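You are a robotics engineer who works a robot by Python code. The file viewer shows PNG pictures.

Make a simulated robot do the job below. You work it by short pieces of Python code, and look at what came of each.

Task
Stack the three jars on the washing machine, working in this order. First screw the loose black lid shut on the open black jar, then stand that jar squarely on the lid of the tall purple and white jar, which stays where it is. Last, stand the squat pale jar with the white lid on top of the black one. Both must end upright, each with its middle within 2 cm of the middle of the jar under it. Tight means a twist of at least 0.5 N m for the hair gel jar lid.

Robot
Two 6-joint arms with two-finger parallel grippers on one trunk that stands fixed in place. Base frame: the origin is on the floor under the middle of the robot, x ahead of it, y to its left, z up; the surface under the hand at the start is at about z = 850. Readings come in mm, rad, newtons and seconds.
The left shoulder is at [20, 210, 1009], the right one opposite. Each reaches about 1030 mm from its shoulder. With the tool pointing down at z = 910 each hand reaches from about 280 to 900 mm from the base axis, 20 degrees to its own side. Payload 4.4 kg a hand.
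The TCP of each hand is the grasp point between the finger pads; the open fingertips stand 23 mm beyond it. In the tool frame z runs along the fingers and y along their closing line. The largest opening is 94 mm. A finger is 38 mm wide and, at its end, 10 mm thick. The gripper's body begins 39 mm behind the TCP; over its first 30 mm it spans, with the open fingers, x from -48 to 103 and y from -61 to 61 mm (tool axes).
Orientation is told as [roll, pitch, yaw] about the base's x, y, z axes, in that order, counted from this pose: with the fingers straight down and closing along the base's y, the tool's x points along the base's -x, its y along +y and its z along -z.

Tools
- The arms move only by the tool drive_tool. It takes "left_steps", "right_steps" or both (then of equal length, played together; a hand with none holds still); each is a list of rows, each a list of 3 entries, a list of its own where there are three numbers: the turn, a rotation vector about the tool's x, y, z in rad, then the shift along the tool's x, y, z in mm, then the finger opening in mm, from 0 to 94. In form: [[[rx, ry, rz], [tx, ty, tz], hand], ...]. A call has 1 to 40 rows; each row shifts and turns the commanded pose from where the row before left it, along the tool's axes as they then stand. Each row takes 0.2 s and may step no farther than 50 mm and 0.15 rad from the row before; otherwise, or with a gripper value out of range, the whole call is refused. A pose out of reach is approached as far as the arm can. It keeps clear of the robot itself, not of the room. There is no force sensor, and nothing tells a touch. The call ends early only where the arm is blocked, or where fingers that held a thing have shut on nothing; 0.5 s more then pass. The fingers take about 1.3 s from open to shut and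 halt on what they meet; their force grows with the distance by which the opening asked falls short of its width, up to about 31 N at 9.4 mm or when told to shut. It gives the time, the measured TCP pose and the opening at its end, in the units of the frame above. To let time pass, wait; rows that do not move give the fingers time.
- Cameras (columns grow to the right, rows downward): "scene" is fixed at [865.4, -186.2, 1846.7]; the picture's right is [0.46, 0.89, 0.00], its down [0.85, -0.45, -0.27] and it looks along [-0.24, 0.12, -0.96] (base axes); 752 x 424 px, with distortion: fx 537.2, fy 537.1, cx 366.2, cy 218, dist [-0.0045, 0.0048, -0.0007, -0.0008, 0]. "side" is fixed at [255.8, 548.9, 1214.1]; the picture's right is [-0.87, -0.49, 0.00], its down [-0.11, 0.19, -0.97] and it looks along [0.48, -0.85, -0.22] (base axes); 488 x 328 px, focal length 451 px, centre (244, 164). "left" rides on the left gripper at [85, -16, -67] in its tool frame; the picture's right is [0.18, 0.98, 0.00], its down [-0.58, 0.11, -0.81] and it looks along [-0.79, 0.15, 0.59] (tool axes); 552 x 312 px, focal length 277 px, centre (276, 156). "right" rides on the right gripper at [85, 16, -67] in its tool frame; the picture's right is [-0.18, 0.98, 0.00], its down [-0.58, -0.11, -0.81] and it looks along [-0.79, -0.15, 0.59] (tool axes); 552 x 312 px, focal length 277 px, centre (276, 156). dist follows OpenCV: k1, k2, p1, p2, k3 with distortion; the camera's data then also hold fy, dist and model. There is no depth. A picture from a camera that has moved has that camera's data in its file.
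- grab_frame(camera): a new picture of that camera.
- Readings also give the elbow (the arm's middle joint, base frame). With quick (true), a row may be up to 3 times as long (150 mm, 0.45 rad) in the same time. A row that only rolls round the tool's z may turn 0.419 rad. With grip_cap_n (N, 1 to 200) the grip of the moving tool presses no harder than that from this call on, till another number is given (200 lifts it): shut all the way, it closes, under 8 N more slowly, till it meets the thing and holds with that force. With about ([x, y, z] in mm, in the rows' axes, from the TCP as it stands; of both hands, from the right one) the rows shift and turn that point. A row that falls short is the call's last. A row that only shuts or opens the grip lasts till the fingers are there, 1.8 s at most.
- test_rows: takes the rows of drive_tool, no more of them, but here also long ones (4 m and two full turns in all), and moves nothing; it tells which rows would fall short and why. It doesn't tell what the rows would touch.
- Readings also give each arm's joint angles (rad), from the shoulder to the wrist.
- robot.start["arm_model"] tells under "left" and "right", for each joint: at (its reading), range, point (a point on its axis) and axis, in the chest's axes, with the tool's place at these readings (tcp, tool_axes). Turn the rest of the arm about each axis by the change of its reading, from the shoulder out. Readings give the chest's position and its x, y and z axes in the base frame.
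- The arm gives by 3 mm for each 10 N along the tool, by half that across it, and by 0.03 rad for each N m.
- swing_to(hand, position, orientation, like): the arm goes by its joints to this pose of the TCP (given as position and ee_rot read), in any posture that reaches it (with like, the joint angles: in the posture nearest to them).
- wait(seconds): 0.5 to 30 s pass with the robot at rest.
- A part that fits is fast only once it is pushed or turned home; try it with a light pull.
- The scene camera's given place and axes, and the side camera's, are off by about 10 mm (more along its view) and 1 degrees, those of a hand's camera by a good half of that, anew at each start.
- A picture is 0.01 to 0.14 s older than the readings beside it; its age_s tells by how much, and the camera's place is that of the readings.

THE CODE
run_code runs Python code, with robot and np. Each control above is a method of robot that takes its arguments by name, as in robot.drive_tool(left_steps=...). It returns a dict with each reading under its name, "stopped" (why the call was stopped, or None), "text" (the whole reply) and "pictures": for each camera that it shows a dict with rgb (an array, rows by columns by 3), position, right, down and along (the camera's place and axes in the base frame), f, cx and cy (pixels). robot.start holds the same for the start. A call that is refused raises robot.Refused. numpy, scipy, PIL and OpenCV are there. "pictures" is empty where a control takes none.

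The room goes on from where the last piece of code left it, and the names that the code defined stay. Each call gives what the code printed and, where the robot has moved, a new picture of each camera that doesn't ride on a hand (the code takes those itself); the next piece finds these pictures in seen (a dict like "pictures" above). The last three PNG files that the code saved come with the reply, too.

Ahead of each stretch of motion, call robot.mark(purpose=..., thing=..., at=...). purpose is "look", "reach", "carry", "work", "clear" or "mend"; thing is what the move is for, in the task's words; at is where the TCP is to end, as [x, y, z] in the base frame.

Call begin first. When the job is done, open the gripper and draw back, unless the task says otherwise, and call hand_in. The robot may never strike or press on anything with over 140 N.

Request:
begin()

```text
The code runs in /workdir/runs/start0.
t: 0.0
left_position: [631.0, 77.5, 1141.4]
left_ee_rot: [-0.003, -0.001, -0.191]
left_width: 93.9
left_joint angles: [-0.463, 0.588, 0.0, 1.473, -0.326, 1.255, 0.405]
left_elbow: [282.1, 212.0, 1397.9]
right_position: [619.9, -380.8, 1215.8]
right_ee_rot: [-0.001, -0.001, -0.185]
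right_width: 94.1
right_joint angles: [-0.065, 0.401, 0.0, 1.328, -0.353, 1.442, 0.302]
right_elbow: [237.5, -338.3, 1403.8]
chest position: [-0.3, 0.7, 1008.1]
chest axes: [[1.0, 0.0, 0.0], [0.0, 1.0, 0.0], [0.0, 0.0, 1.0]]
at 0 s; pictures: scene, side
```

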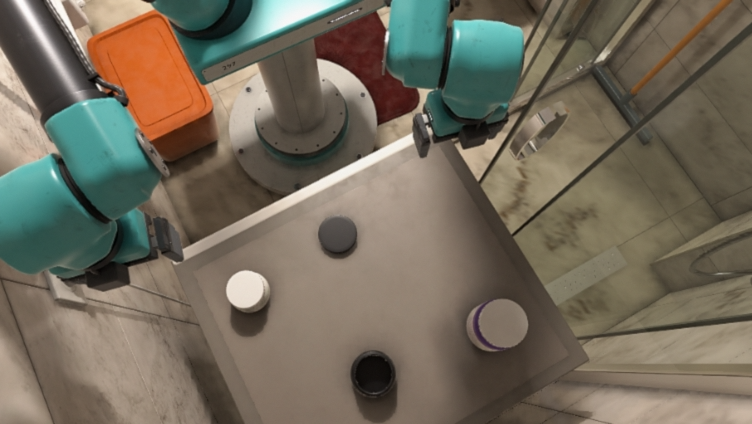

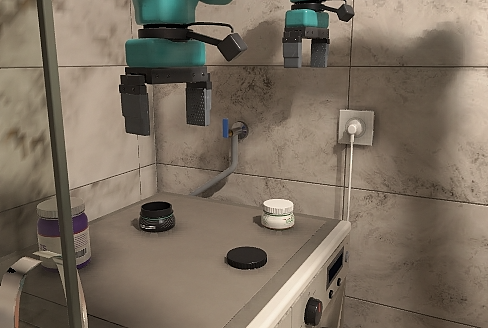

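```python
import cv2, json
from PIL import Image
print({k:v for k,v in robot.start.items() if k not in ('pictures','text')})
P={}
for c in ['scene','side','left','right']:
    r=robot.grab_frame(camera=c)
    P[c]=r['pictures'][c]
    print(c,{k:v for k,v in P[c].items() if k!='rgb'})
def save(p,name,s=2,box=None):
    im=Image.fromarray(np.asarray(p['rgb']).astype(np.uint8))
    if box: im=im.crop(box)
    im.resize((int(im.width*s),int(im.height*s)),Image.BICUBIC).save(name)
save(P['left'],'l.png');save(P['right'],'r.png');save(P['side'],'s.png',4,(0,160,360,328))
```

```text
{'stopped': None, 't': 0.0, 'left_position': [631.0, 77.5, 1141.4], 'left_ee_rot': [-0.003, -0.001, -0.191], 'left_width': 93.9, 'left_joint angles': [-0.463, 0.588, 0.0, 1.473, -0.326, 1.255, 0.405], 'left_elbow': [282.1, 212.0, 1397.9], 'right_position': [619.9, -380.8, 1215.8], 'right_ee_rot': [-0.001, -0.001, -0.185], 'right_width': 94.1, 'right_joint angles': [-0.065, 0.401, 0.0, 1.328, -0.353, 1.442, 0.302], 'right_elbow': [237.5, -338.3, 1403.8], 'chest position': [-0.3, 0.7, 1008.1], 'chest axes': [[1.0, 0.0, 0.0], [0.0, 1.0, 0.0], [0.0, 0.0, 1.0]], 'arm_model': {'left': {'at': [-0.46304, 0.58853, 0.0, 1.47376, -0.32603, 1.25542, 0.40457], 'range': [[-2.25147, 2.25147], [-1.46608, 2.05949], [0.0, 0.0], [0.03491, 2.56563], [-2.86234, 2.86234], [-2.00713, 2.00713], [-3.00197, 3.00197]], 'point': [[20.0, 148.4, -167.7], [20.0, 209.6, 0.0], [89.7, 216.9, 121.5], [282.8, 211.9, 388.9], [393.6, 153.2, 389.3], [631.7, 77.8, 311.5], [631.7, 77.6, 241.5]], 'axis': [[0.0, 0.3429, 0.9394], [0.4467, 0.8404, -0.3068], [0.0, 0.0, 0.0], [0.4467, 0.8404, -0.3068], [-0.7887, 0.5318, 0.3084], [0.5584, 0.8295, -0.0023], [-0.0003, 0.0029, 1.0]], 'slides': [False, False, False, False, False, False, False], 'tcp':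 [631.8, 77.3, 134.5], 'tool_axes': [[-0.9824, 0.1868, -0.0009], [0.1868, 0.9824, -0.0028], [0.0003, -0.0029, -1.0]]}, 'right': {'at': [-0.0644, 0.40212, 0.0, 1.32872, -0.35186, 1.44234, 0.30124], 'range': [[-2.25147, 2.25147], [-1.46608, 2.05949], [0.0, 0.0], [0.03491, 2.56563], [-2.86234, 2.86234], [-2.00713, 2.00713], [-3.00197, 3.00197]], 'point': [[20.0, -148.4, -167.7], [20.0, -209.6, 0.0], [74.8, -250.6, 122.5], [240.3, -338.3, 394.0], [363.6, -338.3, 417.0], [619.8, -379.7, 384.8], [619.8, -379.6, 314.8]], 'axis': [[0.0, 0.3429, -0.9394], [-0.0643, 0.9374, 0.3422], [0.0, 0.0, 0.0], [-0.0643, 0.9374, 0.3422], [0.9852, 0.1143, -0.1279], [-0.1152, 0.9933, 0.0004], [0.0001, 0.0005, -1.0]], 'slides': [False, False, False, False, False, False, False], 'tcp': [619.8, -379.6, 207.8], 'tool_axes': [[-0.9828, 0.1848, 0.0], [0.1848, 0.9828, 0.0005], [0.0001, 0.0005, -1.0]]}}}
scene {'position': array([ 865.4, -186.2, 1846.7]), 'right': array([0.4628, 0.8864, 0.    ]), 'down': array([ 0.8535, -0.4457, -0.27  ]), 'along': array([-0.2393,  0.125 , -0.9629]), 'f': 537.2, 'cx': 366.2, 'cy': 218.0, 'fy': 537.1, 'dist': array([-0.0045,  0.0048, -0.0007, -0.0008,  0.    ]), 'model': 'radial', 'age_s': 0.119}
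side {'position': array([ 255.8,  548.9, 1214.1]), 'right': array([-0.8719, -0.4896,  0.    ]), 'down': array([-0.1093,  0.1946, -0.9748]), 'along': array([ 0.4773, -0.8499, -0.2232]), 'f': 450.6, 'cx': 244.0, 'cy': 164.0, 'age_s': 0.114}
left {'position': array([ 546.5,   77.5, 1210.4]), 'right': array([ 0.0035,  1.    , -0.0029]), 'down': array([5.908e-01, 2.000e-04, 8.068e-01]), 'along': array([ 0.8068, -0.0046, -0.5908]), 'f': 276.7, 'cx': 276.0, 'cy': 156.0, 'age_s': 0.101}
right {'position': array([ 540.4, -348.2, 1283.5]), 'right': array([3.625e-01, 9.320e-01, 4.000e-04]), 'down': array([ 0.5508, -0.2145,  0.8066]), 'along': array([ 0.7518, -0.2922, -0.5912]), 'f': 276.7, 'cx': 276.0, 'cy': 156.0, 'age_s': 0.121}
at 0 s; pictures: l.png, r.png, s.png
```

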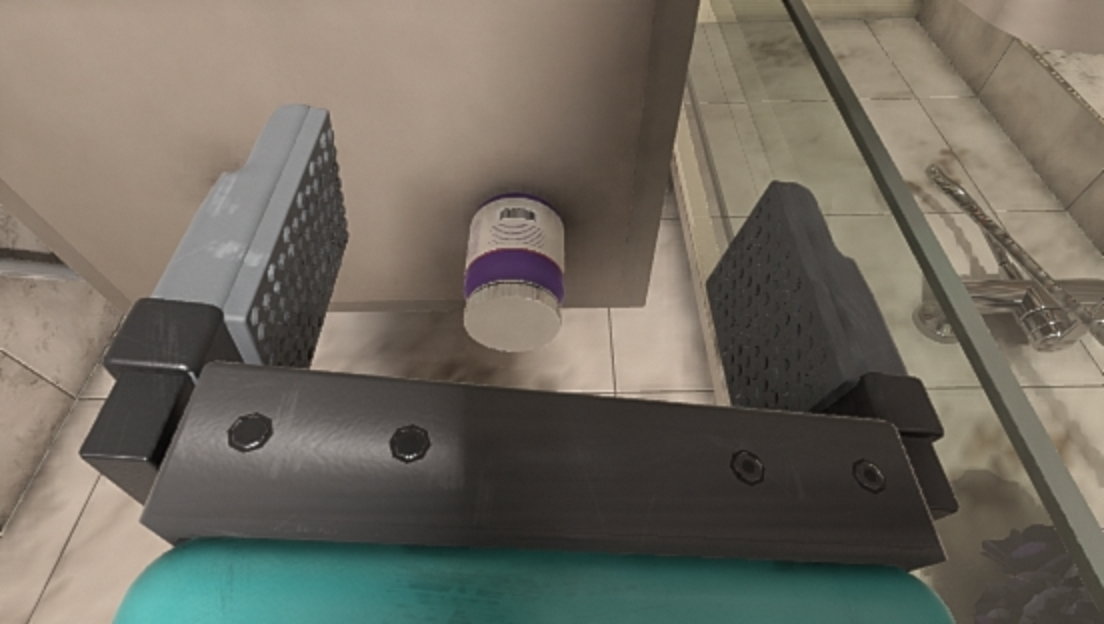

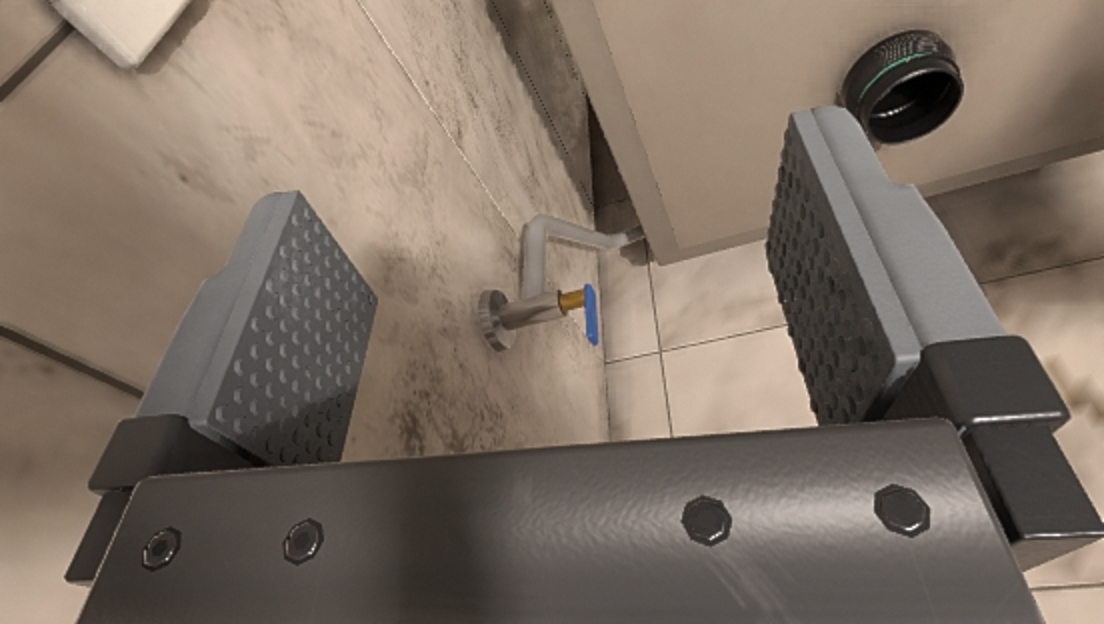

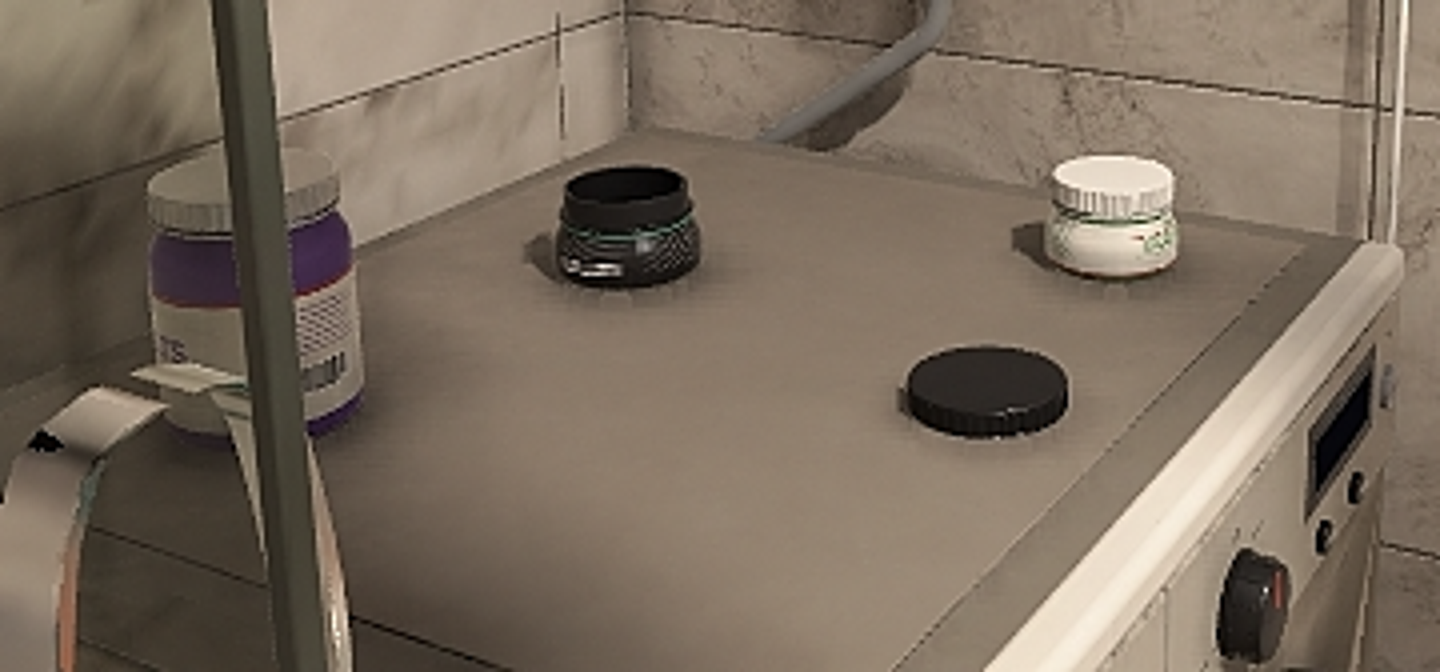

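```python
from scipy.spatial.transform import Rotation as Rot
from scipy.optimize import least_squares
def ray(p,u,v):
    if 'dist' in p:
        K=np.array([[p['f'],0,p['cx']],[0,p['fy'],p['cy']],[0,0,1.]])
        x,y=cv2.undistortPoints(np.array([[[u,v]]],float),K,np.array(p['dist']))[0,0]
    else: x,y=(u-p['cx'])/p['f'],(v-p['cy'])/p['f']
    d=np.array(p['along'])+x*np.array(p['right'])+y*np.array(p['down'])
    return np.array(p['position']),d/np.linalg.norm(d)
def onz(p,u,v,z):
    o,d=ray(p,u,v); return o+d*(z-o[2])/d[2]
def proj(p,X):
    X=np.atleast_2d(X)-p['position']
    z=X@p['along'];x=X@p['right']/z;y=X@p['down']/z
    if 'dist' in p:
        k1,k2,p1,p2,k3=p['dist'];r2=x*x+y*y;k=1+k1*r2+k2*r2*r2
        x,y=x*k+2*p1*x*y+p2*(r2+2*x*x),y*k+p1*(r2+2*y*y)+2*p2*x*y
    return np.c_[p['cx']+p['f']*x,p['cy']+p.get('fy',p['f'])*y]
def tri(obs):
    A=np.zeros((3,3));b=np.zeros(3);R=[]
    for p,u,v in obs:
        o,d=ray(p,u,v);M=np.eye(3)-np.outer(d,d);A+=M;b+=M@o;R.append((M,o))
    X=np.linalg.solve(A,b);return X.round(1),[round(np.linalg.norm(M@(X-o)),1) for M,o in R]
def saveg(p,name,s,box,g=0.6):
    a=(255*(np.asarray(p['rgb'])/255.)**g).astype(np.uint8)
    save({'rgb':a},name,s,box)
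saveg(P['scene'],'a.png',4,(200,190,560,424),0.7)
print('lid',tri([(P['scene'],337.5,235),(P['side'],988/4,160+380/4)]))
print('pale',tri([(P['scene'],245.5,289.5),(P['side'],1113/4,160+175/4)]))
print('black',tri([(P['scene'],373,374),(P['side'],626/4,160+185/4),(P['right'],911/2,101/2)]))
print('purple',tri([(P['scene'],503,323),(P['side'],243/4,160+176/4),(P['left'],512/2,322/2)]))
```

```text
lid (array([ 626.5, -122.2,  867.7]), [np.float64(0.1), np.float64(0.1)])
pale (array([ 651.1, -310.8,  909.1]), [np.float64(1.3), np.float64(1.3)])
black (array([ 878.7, -178.4,  900.6]), [np.float64(1.7), np.float64(5.6), np.float64(5.4)])
purple (array([905.3,  44.5, 963.8]), [np.float64(1.3), np.float64(5.7), np.float64(5.1)])
at 0 s; pictures: a.png
```

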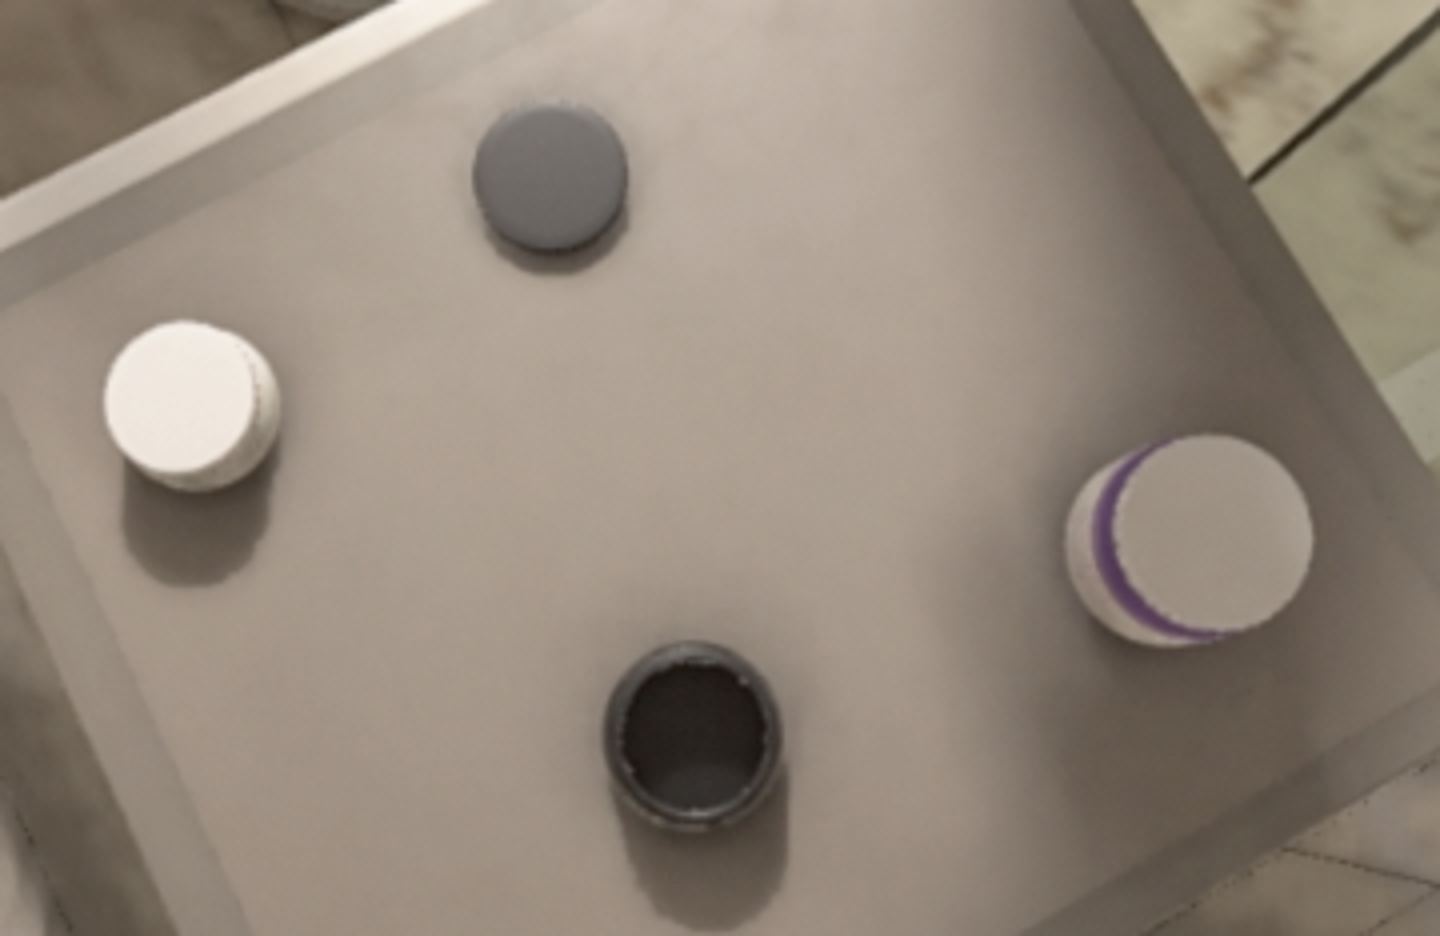

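```python
R0=np.diag([-1.,1,-1])
def Rof(e): return Rot.from_euler('xyz',e).as_matrix()@R0
def eof(R): return Rot.from_matrix(R@R0.T).as_euler('xyz')
S=robot.start
def pose(h,s=None):
    s=s or S
    return np.array(s[h+'_position'],float),Rof(s[h+'_ee_rot'])
def view(p,name,s,box=None,lines=(),g=0.7):
    a=(255*(np.asarray(p['rgb'])/255.)**g).astype(np.uint8)
    if box is None: box=(0,0,a.shape[1],a.shape[0])
    im=np.array(Image.fromarray(a).crop(box).resize((int((box[2]-box[0])*s),int((box[3]-box[1])*s)),Image.BICUBIC))
    for L,col in lines:
        uv=(proj(p,np.array(L))-box[:2])*s
        cv2.polylines(im,[np.round(uv*16).astype(np.int32)],False,col,1,cv2.LINE_AA,4)
    Image.fromarray(im).save(name)
def circ(c,r,R=np.eye(3)):
    t=np.linspace(0,2*np.pi,73);return np.array(c)+np.c_[r*np.cos(t),r*np.sin(t),0*t]@R.T
p,R=pose('left')
L=[]
for sy in (-1,1):
    L.append((p+np.array([[-19,47*sy,-39],[-19,47*sy,23],[19,47*sy,23],[19,47*sy,-39]])@R.T,(255,0,0)))
L.append((p+np.array([[-48,-61,-39],[-48,61,-39],[103,61,-39],[103,-61,-39],[-48,-61,-39]])@R.T,(255,255,0)))
L.append((circ(p+R@[85,-16,-67],2),(0,255,0)))
view(P['side'],'a.png',7,(100,0,270,145),L)
view(P['side'],'b.png',14,(125,190,195,245),g=0.5)
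view(P['left'],'c.png',2,None,L[:2])
for uv in [(178,262),(440,135),(587,360),(243,423),(470,423),(515,235),(480,182)]:
    print(uv,onz(P['scene'],*uv,850).round())
```

```text
(178, 262) [ 530. -411.  850.]
(440, 135) [533. 155. 850.]
(587, 360) [1036.  172.  850.]
(243, 423) [ 847. -419.  850.]
(470, 423) [1031.  -68.  850.]
(515, 235) [779. 180. 850.]
(480, 182) [656. 175. 850.]
at 0 s; pictures: a.png, b.png, c.png
```

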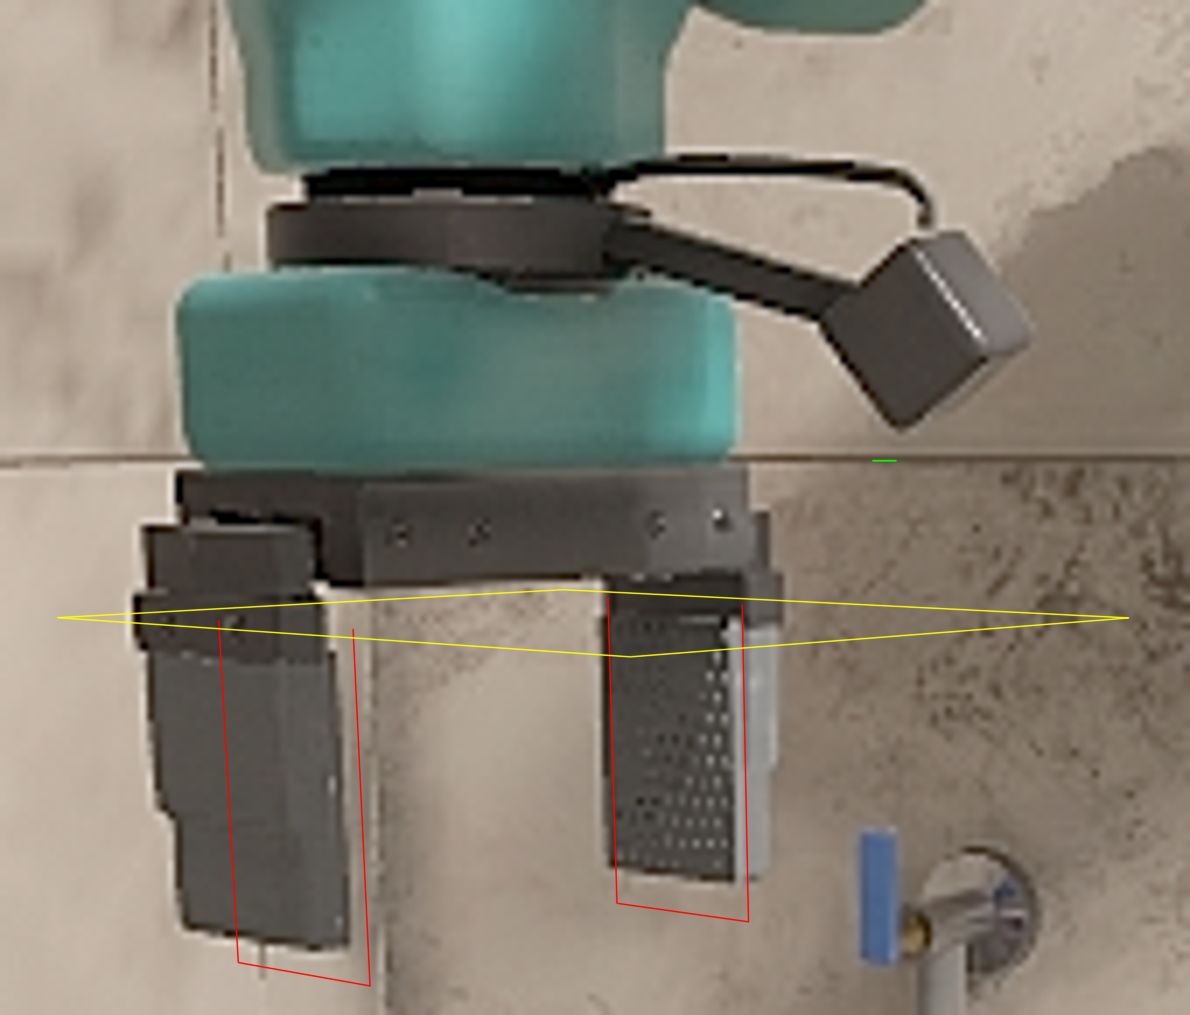

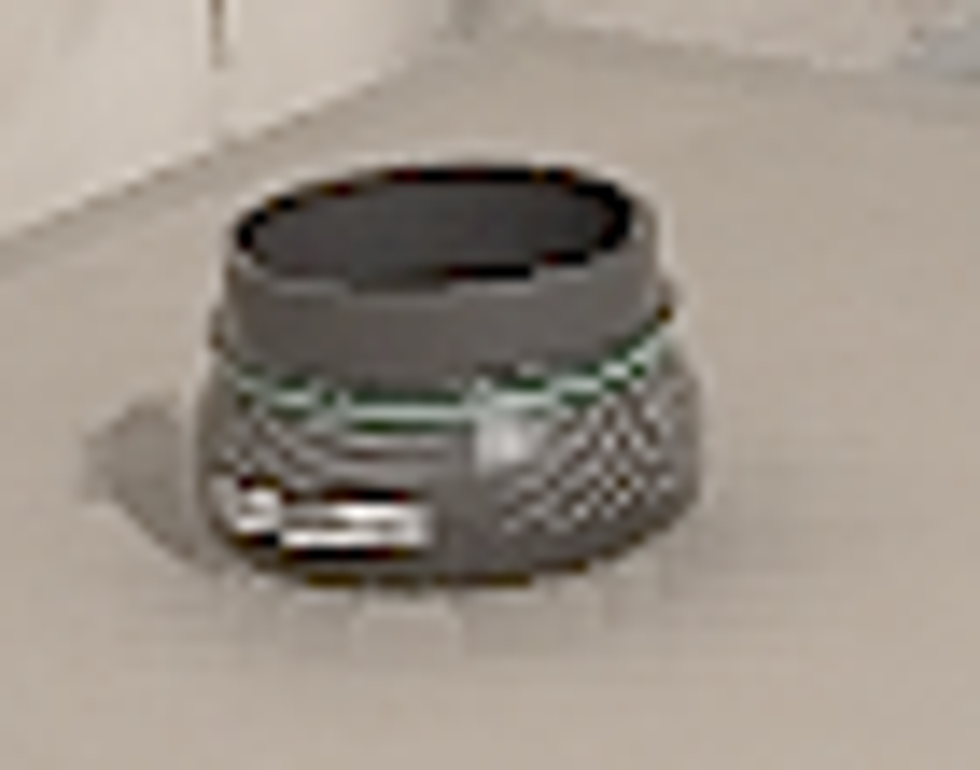

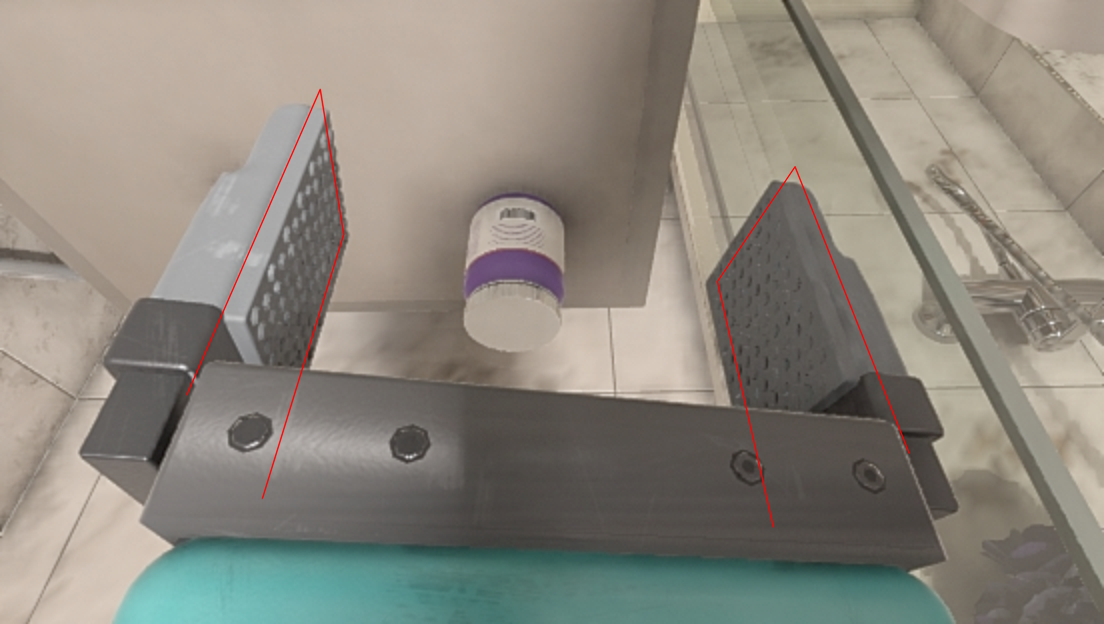

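```python
AM=S['arm_model'];CH=np.array(S['chest position'])
def fk(h,q,allp=False):
    m=AM[h];R=np.eye(3);t=np.zeros(3);pts=[]
    for i in range(7):
        a=np.array(m['axis'][i]);p=np.array(m['point'][i]);pts.append(R@p+t+CH)
        if np.linalg.norm(a)<.5: continue
        Ri=Rot.from_rotvec(a/np.linalg.norm(a)*(q[i]-m['at'][i])).as_matrix()
        t=t+R@(p-Ri@p);R=R@Ri
    out=(R@np.array(m['tcp'])+t+CH,R@np.array(m['tool_axes']).T)
    return out+(np.array(pts),) if allp else out
def ik(h,p,R,q0):
    idx=[0,1,3,4,5,6];rg=np.array(AM[h]['range'])[idx]
    def f(x):
        q=np.zeros(7);q[idx]=x;pp,RR=fk(h,q)
        return np.r_[pp-p,300*Rot.from_matrix(RR@R.T).as_rotvec()]
    r=least_squares(f,np.clip(np.array(q0)[idx],rg[:,0]+1e-3,rg[:,1]-1e-3),bounds=(rg[:,0],rg[:,1]))
    q=np.zeros(7);q[idx]=r.x;return q.round(3),round(np.linalg.norm(r.fun),2)
def Ryl(yaw,lean): return Rof([0,-np.radians(lean),np.radians(yaw)])
ql=S['left_joint angles'];qr=S['right_joint angles']
for n,p,R,q in [('jar',[873,-178,911],Ryl(0,12),qr),('jar',[873,-178,911],Ryl(0,16),qr),('jar',[873,-178,911],Ryl(15,16),qr),('jarup',[850,-178,1000],Ryl(10,16),qr),('ho',[700,55,1042],Ryl(75,16),qr),('lid',[626,-122,878],Ryl(130,0),qr),('screw',[700,60,1045],Ryl(185,0),[0,.5,0,1.2,0,1.3,-2.5]),('pale',[651,-311,905],Ryl(15,40),qr),('pale top',[905,44,1070],Ryl(15,40),qr),('pale top',[897,42,1075],Ryl(15,35),qr)]:
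    q,e=ik('right',np.array(p),R,q);print(n,q,e,fk('right',q,1)[2][[3,5]].round())
for n,p,R in [('pre',[620,80,1000],Ryl(-15,90)),('ho',[688,63,1000],Ryl(-15,90)),('ho',[688,60,1000],Ryl(0,90)),('put',[893,47,984],Ryl(-15,90)),('put',[893,47,984],Ryl(0,90))]:
    q,e=ik('left',np.array(p),R,[-.3,.7,0,1.8,0,-1,0.3]);print(n,q,e,fk('left',q,1)[2][[3,4,5]].round())
# rail edge in tool frame
for h,uvs in [('left',[(207,362),(895,422)]),('right',[(140,478),(953,420)])]:
    p,R=pose(h)
    for u,v in uvs:
        o,d=ray(P[h],u/2,v/2);o=R.T@(o-p);d=R.T@d;print(h,(o+d*(-39-o[2])/d[2]).round(1))
view(P['scene'],'a.png',3,(380,0,752,330))
view(P['side'],'b.png',3)
```

```text
jar [-0.146  1.177  0.     0.798 -0.433  1.041  0.307] 0.0 [[ 462. -196. 1163.]
 [ 836. -178. 1084.]]
jar [-0.145  1.132  0.     0.913 -0.481  0.911  0.358] 0.0 [[ 456. -204. 1182.]
 [ 824. -178. 1081.]]
jar [-0.134  1.135  0.     0.879 -0.38   0.922  0.024] 0.0 [[ 457. -208. 1179.]
 [ 826. -190. 1081.]]
jarup [-0.18   0.994  0.     0.963 -0.404  0.992  0.147] 0.0 [[ 427. -215. 1241.]
 [ 802. -187. 1170.]]
ho [-0.486  0.855  0.     1.288 -0.126  0.976 -0.766] 0.0 [[ 355. -137. 1328.]
 [ 687.    8. 1212.]]
lid [-0.258  0.793  0.     1.838 -0.554  0.681 -1.547] 0.0 [[ 370. -225. 1321.]
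 [ 626. -122. 1055.]]
screw [-0.536  0.936  0.     1.172 -0.318  1.234 -2.557] 0.0 [[ 364. -100. 1308.]
 [ 700.   60. 1222.]]
pale [ 0.105  0.599  0.     1.891  0.509 -0.047 -1.012] 6.97 [[ 316. -363. 1338.]
 [ 538. -343. 1036.]]
pale top [-0.417  1.161  0.     0.723 -0.543  0.741  0.342] 0.0 [[ 427.  -90. 1210.]
 [ 795.   14. 1205.]]
pale top [-0.425  1.192  0.     0.608 -0.474  0.9    0.271] 0.0 [[ 429.  -81. 1198.]
 [ 799.   16. 1220.]]
pre [-0.338  0.721  0.     2.266  0.094 -1.329 -0.354] 0.0 [[ 340.  216. 1351.]
 [ 395.  159. 1254.]
 [ 449.  126. 1000.]]
ho [-0.324  0.785  0.     2.061  0.083 -1.188 -0.363] 0.0 [[ 361.  206. 1331.]
 [ 430.  149. 1244.]
 [ 517.  109. 1000.]]
ho [-0.401  0.827  0.     1.976  0.422 -1.26  -0.486] 0.0 [[ 362.  172. 1327.]
 [ 434.  110. 1245.]
 [ 511.   60. 1000.]]
put [-0.244  1.072  0.     1.347 -0.004 -0.759 -0.337] 0.0 [[ 437.  177. 1220.]
 [ 543.  131. 1171.]
 [ 722.   93.  984.]]
put [-0.297  1.106  0.     1.247  0.409 -0.825 -0.636] 0.0 [[ 437.  150. 1214.]
 [ 545.  100. 1174.]
 [ 716.   47.  984.]]
left [ 27.2 -42.4 -39. ]
left [ 27.6  38.2 -39. ]
right [ 16.1 -57.5 -39. ]
right [ 15.1  53.3 -39. ]
at 0 s; pictures: a.png, b.png
```

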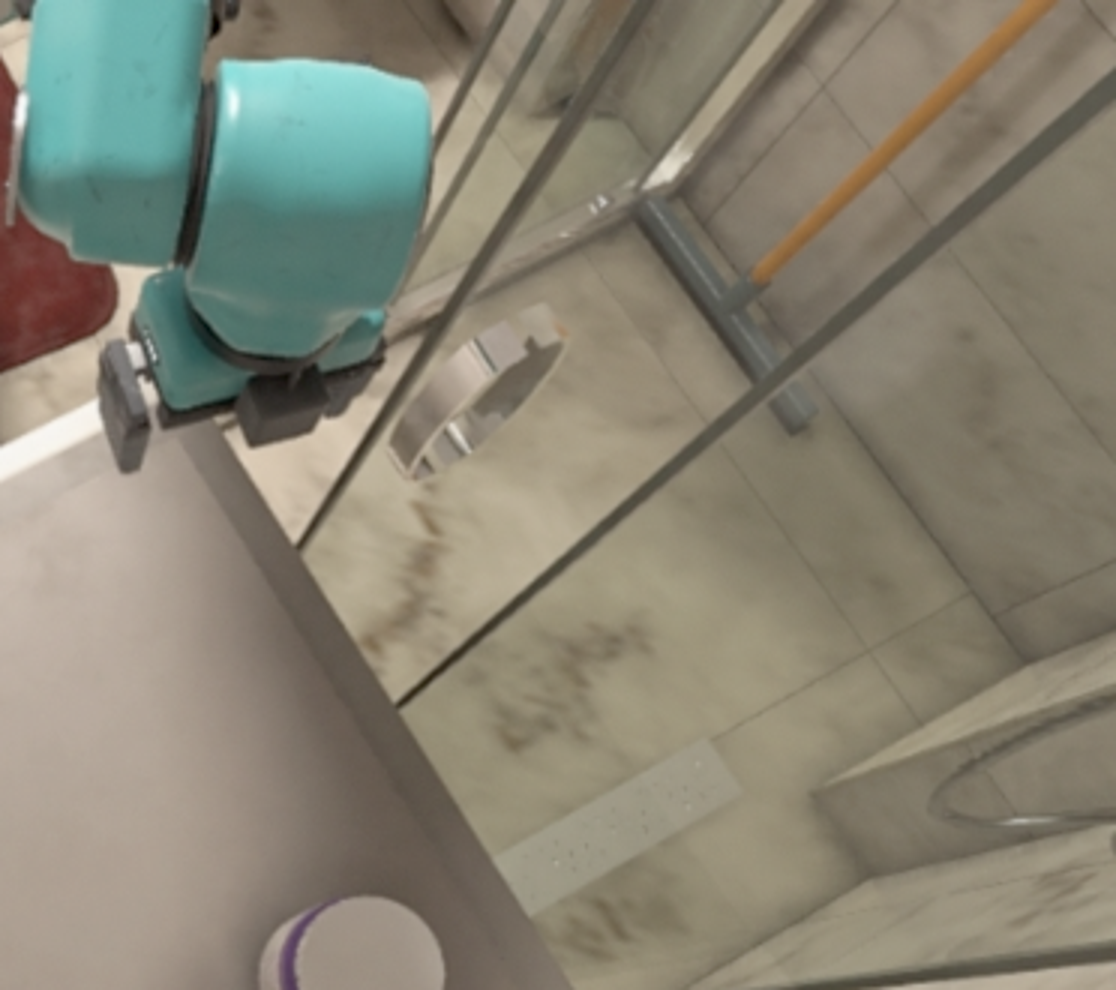

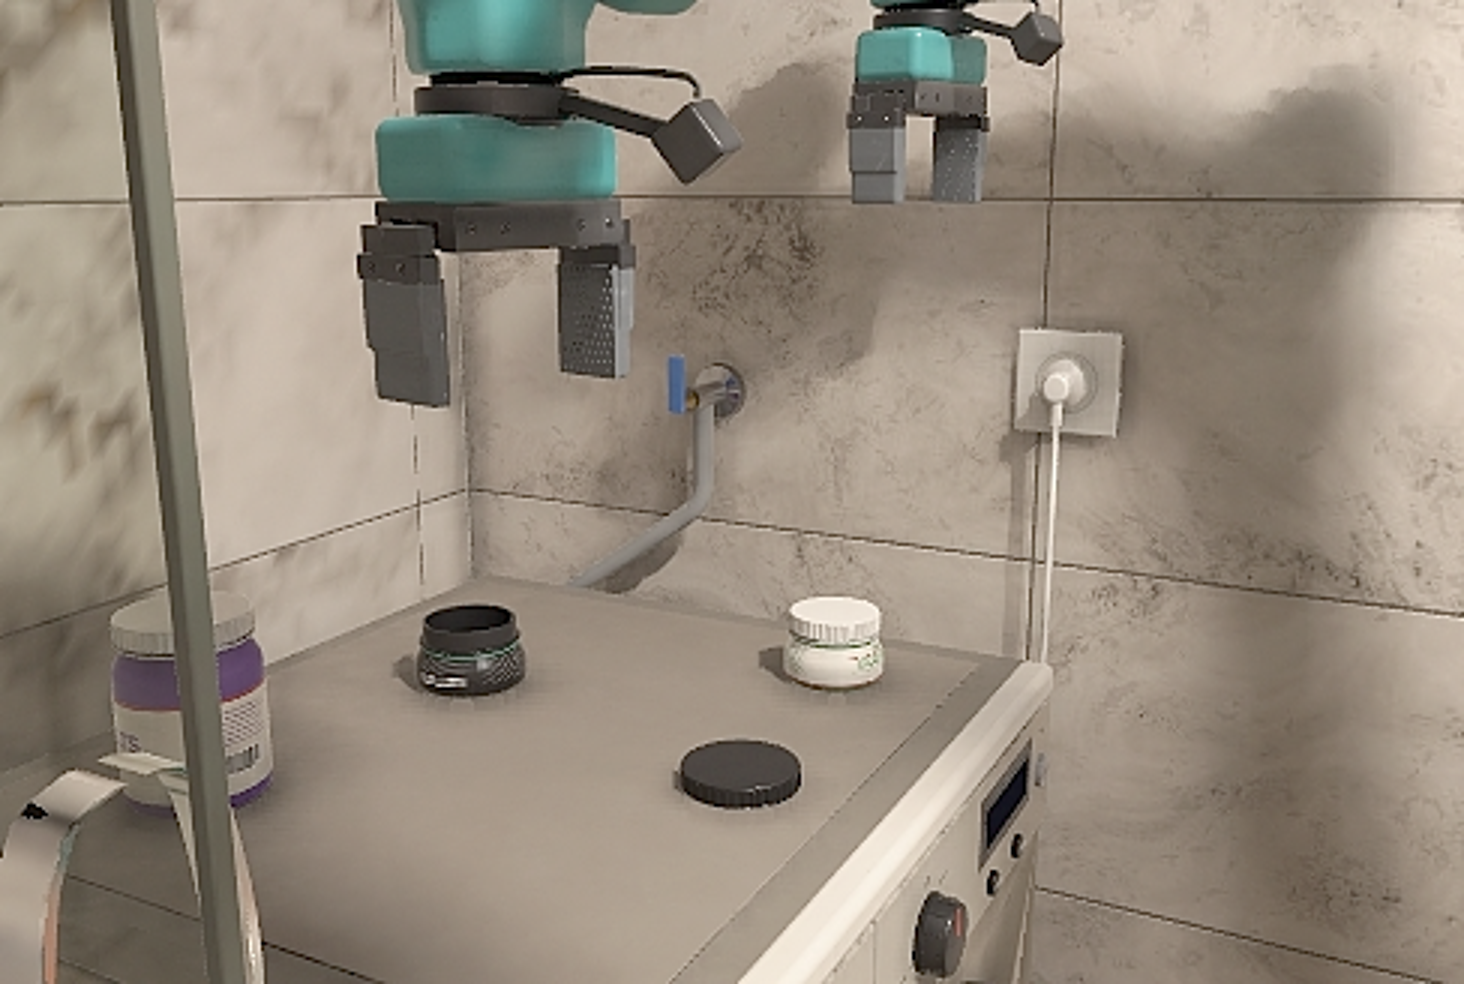

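```python
view(P['left'],'a.png',3.5,(30,40,490,300),g=0.6)
view(P['right'],'b.png',3.5,(30,40,500,300),g=0.6)
```

```text
at 0 s; pictures: a.png, b.png
```

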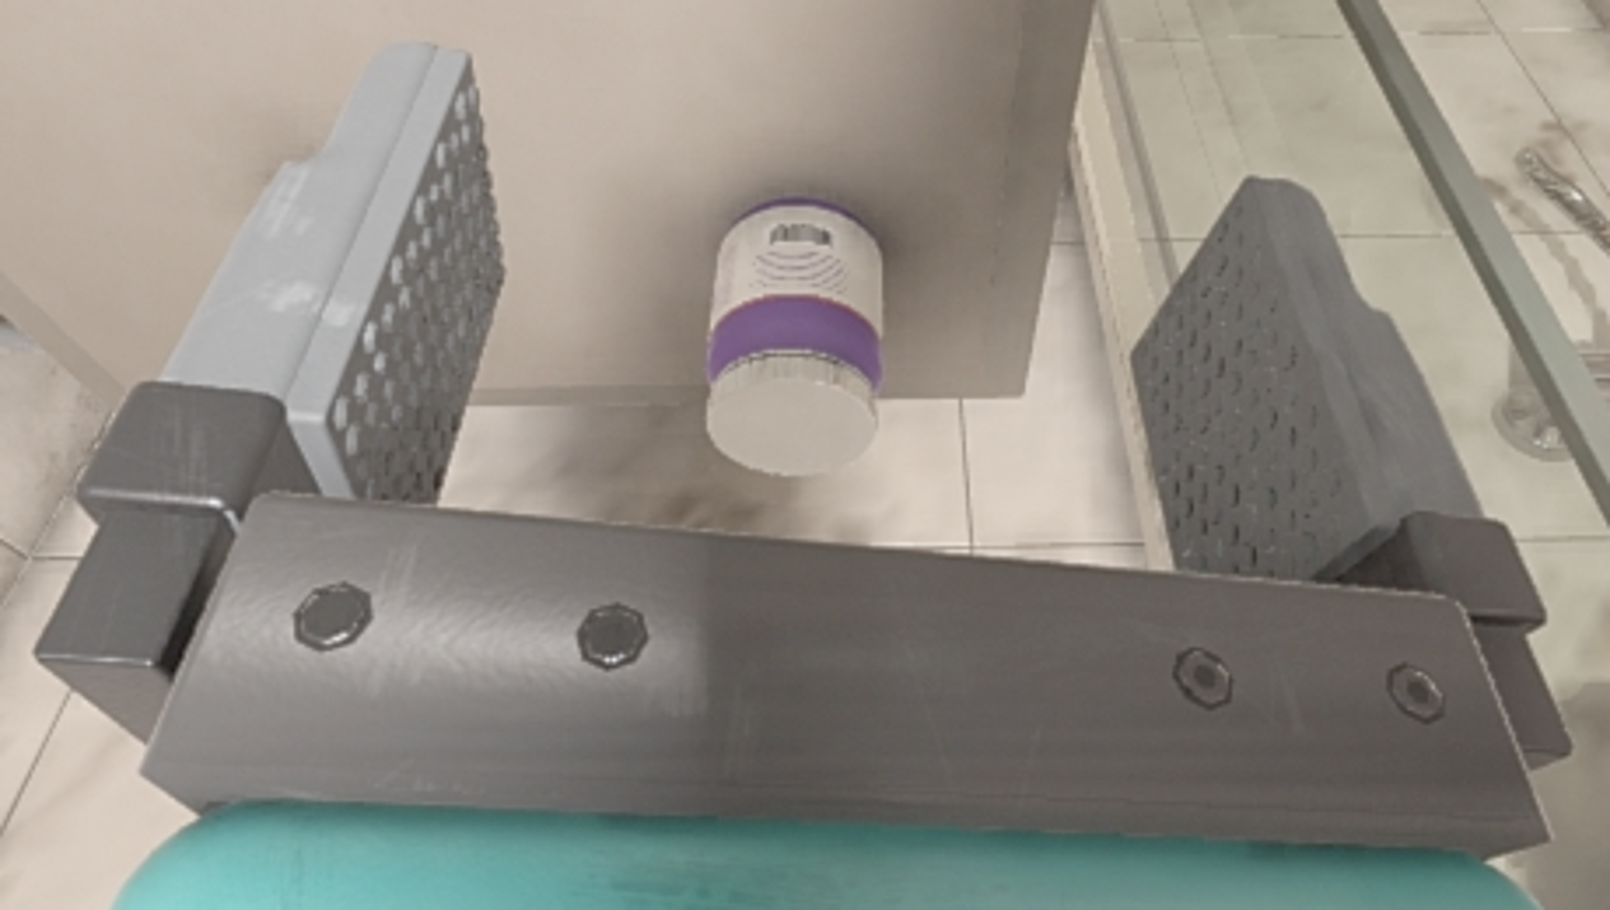

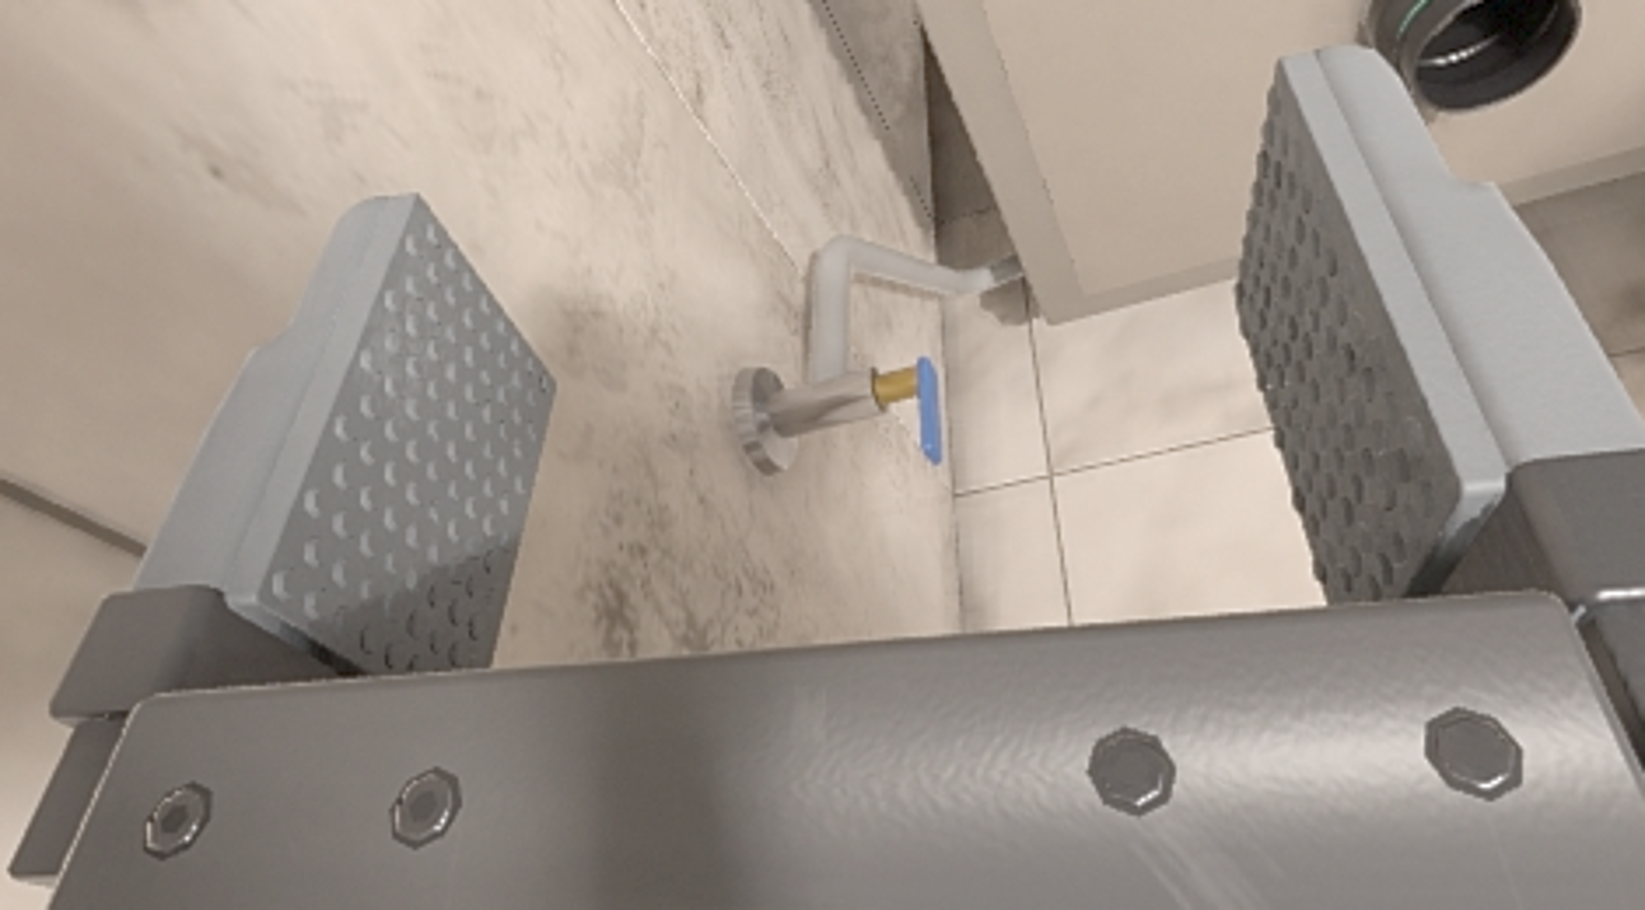

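```python
PR={}  # name:(init,sigma)
for c,sp,sr in [('scene',8,.012),('side',8,.012),('left',4,.008),('right',4,.008)]:
    for i in range(3): PR[f'{c}t{i}']=(0,sp*(1.6 if i==2 else 1));PR[f'{c}r{i}']=(0,sr)
for c in P: P[c]['name']=c
def cor(p,V):
    c=p['name'];M=np.c_[p['right'],p['down'],p['along']]
    q=dict(p);q['position']=p['position']+M@[V[f'{c}t{i}'] for i in range(3)]
    M=M@Rot.from_rotvec([V[f'{c}r{i}'] for i in range(3)]).as_matrix()
    q['right'],q['down'],q['along']=M.T;return q
PR.update(xf=(17,3),yf=(47.7,.5),zf=(23,.5),xb=(19,1),zb=(-30,5),xr=(22,5),yr=(48,5),zr=(-39,1),xs=(23,5),ya=(38,5),yb=(22,5),zs=(-49,5),zt=(850,2))
for n,v in dict(lid=(626,-122,866),pale=(651,-311,908),blk=(878,-178,899),pur=(905,44,964),cA=(1036,172,850),cB=(1036,-420,850),tap=(900,-430,1020)).items():
    for a,x in zip('xyz',v): PR[n+a]=(x,50)
def pt(n): return lambda V:np.array([V[n+a] for a in 'xyz'])
OBS=[]
def addpt(p,f,uv,s=1.): OBS.append(('p',p,f,np.array(uv,float),s))
def addc(p,f,uvs,s=1.): OBS.append(('c',p,f,np.array(uvs,float),s))
def toolpt(h,f,s=None):
    p,R=pose(h,s);return lambda V:p+R@np.array(f(V))
feat=dict(tn=lambda s:lambda V:[V['xf'],s*V['yf'],V['zf']],tf=lambda s:lambda V:[-V['xf'],s*V['yf'],V['zf']],pb=lambda s:lambda V:[V['xb'],s*V['yf'],V['zb']],rl=lambda s:lambda V:[V['xr'],s*V['yr'],V['zr']],sa=lambda s:lambda V:[V['xs'],s*V['ya'],V['zs']],sb=lambda s:lambda V:[V['xs'],s*V['yb'],V['zs']])
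D={'left':dict(tn=[(469,51),(1247,175)],tf=[(503,272),(1131,357)],pb=[(323,421),(1374,533)],rl=[(254,490),(1460,597)],sa=[(332,616),(1416,692)],sb=[(612,636),(1203,678)]),
'right':dict(tn=[(415,193),(1281,58)],tf=[(556,383),(1238,295)],pb=[(256,606),(1463,486)],rl=[(137,697),(1560,590)],sa=[(177,820),(1474,753)],sb=[(425,808),(1132,771)])}
for h in D:
    for k,v in D[h].items():
        for s,uv in zip((-1,1),v): addpt(P[h],toolpt(h,feat[k](s)),np.array(uv)/3.5+(30,40),.4 if k[0]=='s' else .8)
for k,s,uv in [('tn',-1,(735,883)),('tf',-1,(609,866)),('tn',1,(350,947)),('sa',1,(402,533)),('sb',1,(477,531)),('sb',-1,(657,523)),('sa',-1,(722,520))]:
    addpt(P['side'],toolpt('left',feat[k](s)),np.array(uv)/7+(100,0),.6)
for k,s,uv in [('tn',-1,(975,203)),('tf',-1,(934,201)),('tn',1,(904,203))]:
    addpt(P['side'],toolpt('right',feat[k](s)),np.array(uv)/3,1)
addpt(P['side'],pt('cB'),(637/4,160+128/4),1);addpt(P['right'],pt('cB'),(1050/3.5+30,324/3.5+40),1)
addpt(P['scene'],pt('cA'),(588,360),1);addpt(P['left'],pt('cA'),(1024/3.5+30,397/3.5+40),1)
PR['cAz']=(850,3);PR['cBz']=(850,3)
sc=lambda u,v:(200+u/4,190+v/4)
addpt(P['scene'],pt('lid'),sc(551,177),.5);addpt(P['side'],pt('lid'),(988/4,160+381/4),.5)
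addpt(P['scene'],pt('pale'),sc(180,397),.5);addpt(P['side'],pt('pale'),(1113/4,160+175/4),.5)
addpt(P['scene'],pt('blk'),sc(693,736),.5);addpt(P['side'],pt('blk'),(125+440/14,190+225/14),.5);addpt(P['right'],pt('blk'),(911/2,102/2),1)
addpt(P['scene'],pt('pur'),sc(1213,534),.5);addpt(P['side'],pt('pur'),(243/4,160+177/4),.5);addpt(P['left'],pt('pur'),(792/3.5+30,424/3.5+40),.5)
def cdist(q,C,uvs):
    e=proj(q,C);a=e[:-1];d=e[1:]-a;n=np.c_[d[:,1],-d[:,0]];n/=np.linalg.norm(n,axis=1)[:,None]
    i=np.argmin(np.linalg.norm(uvs[:,None]-(a+d/2)[None],axis=2),axis=1)
    return ((uvs-a[i])*n[i]).sum(1)
V={}
def solve(verbose=True):
    global V
    names=list(PR);x0=np.array([PR[n][0] for n in names],float);sg=np.array([PR[n][1] for n in names],float)
    def res(x,sp=False):
        W=dict(zip(names,x0+x*sg));C={};out=[]
        for k,p,f,uv,s in OBS:
            if id(p) not in C: C[id(p)]=cor(p,W)
            q=C[id(p)]
            out.append(((proj(q,f(W))[0]-uv) if k=='p' else cdist(q,f(W),uv))/s)
        return out if sp else np.concatenate(out+[x])
    r=least_squares(res,(np.array([V.get(n,PR[n][0]) for n in names])-x0)/sg)
    V=dict(zip(names,x0+r.x*sg));sd=np.sqrt(np.diag(np.linalg.inv(r.jac.T@r.jac)))*sg
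    if verbose:
        print(', '.join(f'{n}={V[n]:.3f}' if sg[i]<.1 else f'{n}={V[n]:.1f}±{sd[i]:.1f}' for i,n in enumerate(names)))
        print([(i,OBS[i][1]['name'],round(float(np.sqrt(np.mean(o**2))),1)) for i,o in enumerate(res(r.x,True)) if np.sqrt(np.mean(o**2))>1.2])
solve()
```

```text
scenet0=-2.5±6.1, scener0=-0.000, scenet1=-0.6±6.5, scener1=-0.001, scenet2=-2.5±4.2, scener2=-0.014, sidet0=-0.5±2.1, sider0=-0.002, sidet1=5.8±2.0, sider1=0.005, sidet2=0.7±3.0, sider2=-0.002, leftt0=1.0±0.3, leftr0=-0.003, leftt1=-0.4±0.6, leftr1=0.002, leftt2=-8.9±0.8, leftr2=-0.000, rightt0=-0.2±0.3, rightr0=-0.008, rightt1=-3.6±0.6, rightr1=-0.001, rightt2=3.1±0.7, rightr2=0.002, xf=18.3±0.2, yf=47.8±0.3, zf=22.8±0.4, xb=18.2±0.4, zb=-28.2±0.5, xr=25.9±0.6, yr=47.0±0.4, zr=-39.1±0.6, xs=26.4±0.5, ya=39.2±0.3, yb=21.5±0.2, zs=-48.0±0.6, zt=850.0±2.0, lidx=622.4±1.8, lidy=-123.6±2.1, lidz=859.9±1.9, palex=649.0±2.1, paley=-316.3±2.5, palez=900.0±2.0, blkx=879.3±2.1, blky=-179.7±1.2, blkz=895.8±1.8, purx=903.4±2.2, pury=45.5±1.1, purz=960.5±1.5, cAx=1033.3±3.3, cAy=179.2±2.2, cAz=849.1±2.5, cBx=1060.5±4.6, cBy=-410.3±2.8, cBz=845.4±2.4, tapx=900.0±50.0, tapy=-430.0±50.0, tapz=1020.0±50.0
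[(5, 'left', 1.4), (17, 'right', 1.5)]
at 0 s; pictures: none, as the robot has not moved
```

```python
from scipy.interpolate import PchipInterpolator
from scipy.spatial.transform import Slerp
CMD={h:[np.array(AM[h]['tcp'])+[0,0,1008.3],Rot.from_matrix(np.array(AM[h]['tool_axes']).T).as_matrix(),94.] for h in ('left','right')}
def path(h,wps,n=None,v=40,w=0.13,ease=0.6):
    W=[CMD[h]]+[[np.array(a,float),b,c] for a,b,c in wps]
    d=[max(np.linalg.norm(b[0]-a[0])/v,Rot.from_matrix(b[1]@a[1].T).magnitude()/w,.3) for a,b in zip(W,W[1:])]
    s=np.r_[0,np.cumsum(d)];fp=PchipInterpolator(s,[x[0] for x in W]);fr=Slerp(s,Rot.from_matrix([x[1] for x in W]))
    m=n or max(2,int(np.ceil(s[-1]))+1)
    while True:
        sp=np.minimum(1,np.minimum(np.arange(m)+.8,m-np.arange(m)-.2)/2.2);u=np.minimum(np.cumsum(sp)/sp.sum(),1)*s[-1]
        out=[[fp(t),fr(t).as_matrix(),float(np.interp(t,s,[x[2] for x in W]))] for t in u]
        r=rows(h,out)
        if n or (max(np.linalg.norm(x[0]) for x in r)<.149 and max(np.linalg.norm(x[1]) for x in r)<49): return out
        m+=1
def rows(h,ps):
    p,R,_=CMD[h];o=[]
    for p2,R2,g in ps:
        o.append([Rot.from_matrix(R.T@R2).as_rotvec().round(6).tolist(),(R.T@(p2-p)).round(4).tolist(),round(g,1)]);p,R=p2,R2
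    return o
def report():
    for h in CMD:
        p,R=pose(h);print(h,p,'err',(p-CMD[h][0]).round(1),Rot.from_matrix(R@CMD[h][1].T).as_rotvec().round(3),'w',S[h+'_width'],S[h+'_joint angles'])
    print('t',S['t'],'stopped',S['stopped'])
def go(left=None,right=None,quiet=False,**kw):
    global S
    a={h+'_steps':rows(h,ps) for h,ps in (('left',left),('right',right)) if ps}
    S=robot.drive_tool(**a,**kw)
    for h,ps in (('left',left),('right',right)):
        if ps: CMD[h]=list(ps[-1])
    if S['stopped']: print(S['text'])
    if not quiet: report()
    return S
def test(left=None,right=None):
    print(robot.test_rows(**{h+'_steps':rows(h,ps) for h,ps in (('left',left),('right',right)) if ps})['text'])
def grab(c):
    p=robot.grab_frame(camera=c)['pictures'][c];p['name']=c;p['S']=S;return p
RJ=Ryl(10,9)
ps=path('right',[([862,-183,965],RJ,94)])
test(right=ps+[[np.array([875,-180,907.]),RJ,94]])
robot.mark(purpose='reach',thing='open black jar',at=[862,-183,965])
go(right=ps)
r1=grab('right');s1=grab('side')
view(cor(r1,V),'a.png',3,None,[(circ(pt('blk')(V),33),(255,0,0))],g=.6)
```

```text
every row is in reach
left [ 631.1   77.5 1141.4] err [-0.7  0.2 -1.4] [-0.    -0.    -0.003] w 93.9 [-0.463, 0.588, 0.0, 1.473, -0.326, 1.255, 0.405]
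right [ 860.  -183.4  967.1] err [-2.  -0.4  2.1] [-0.003 -0.    -0.001] w 94.1 [-0.162, 1.131, 0.0, 0.737, -0.372, 1.194, 0.086]
t 3.0 stopped None
at 3 s; pictures: scene, side, a.png
```

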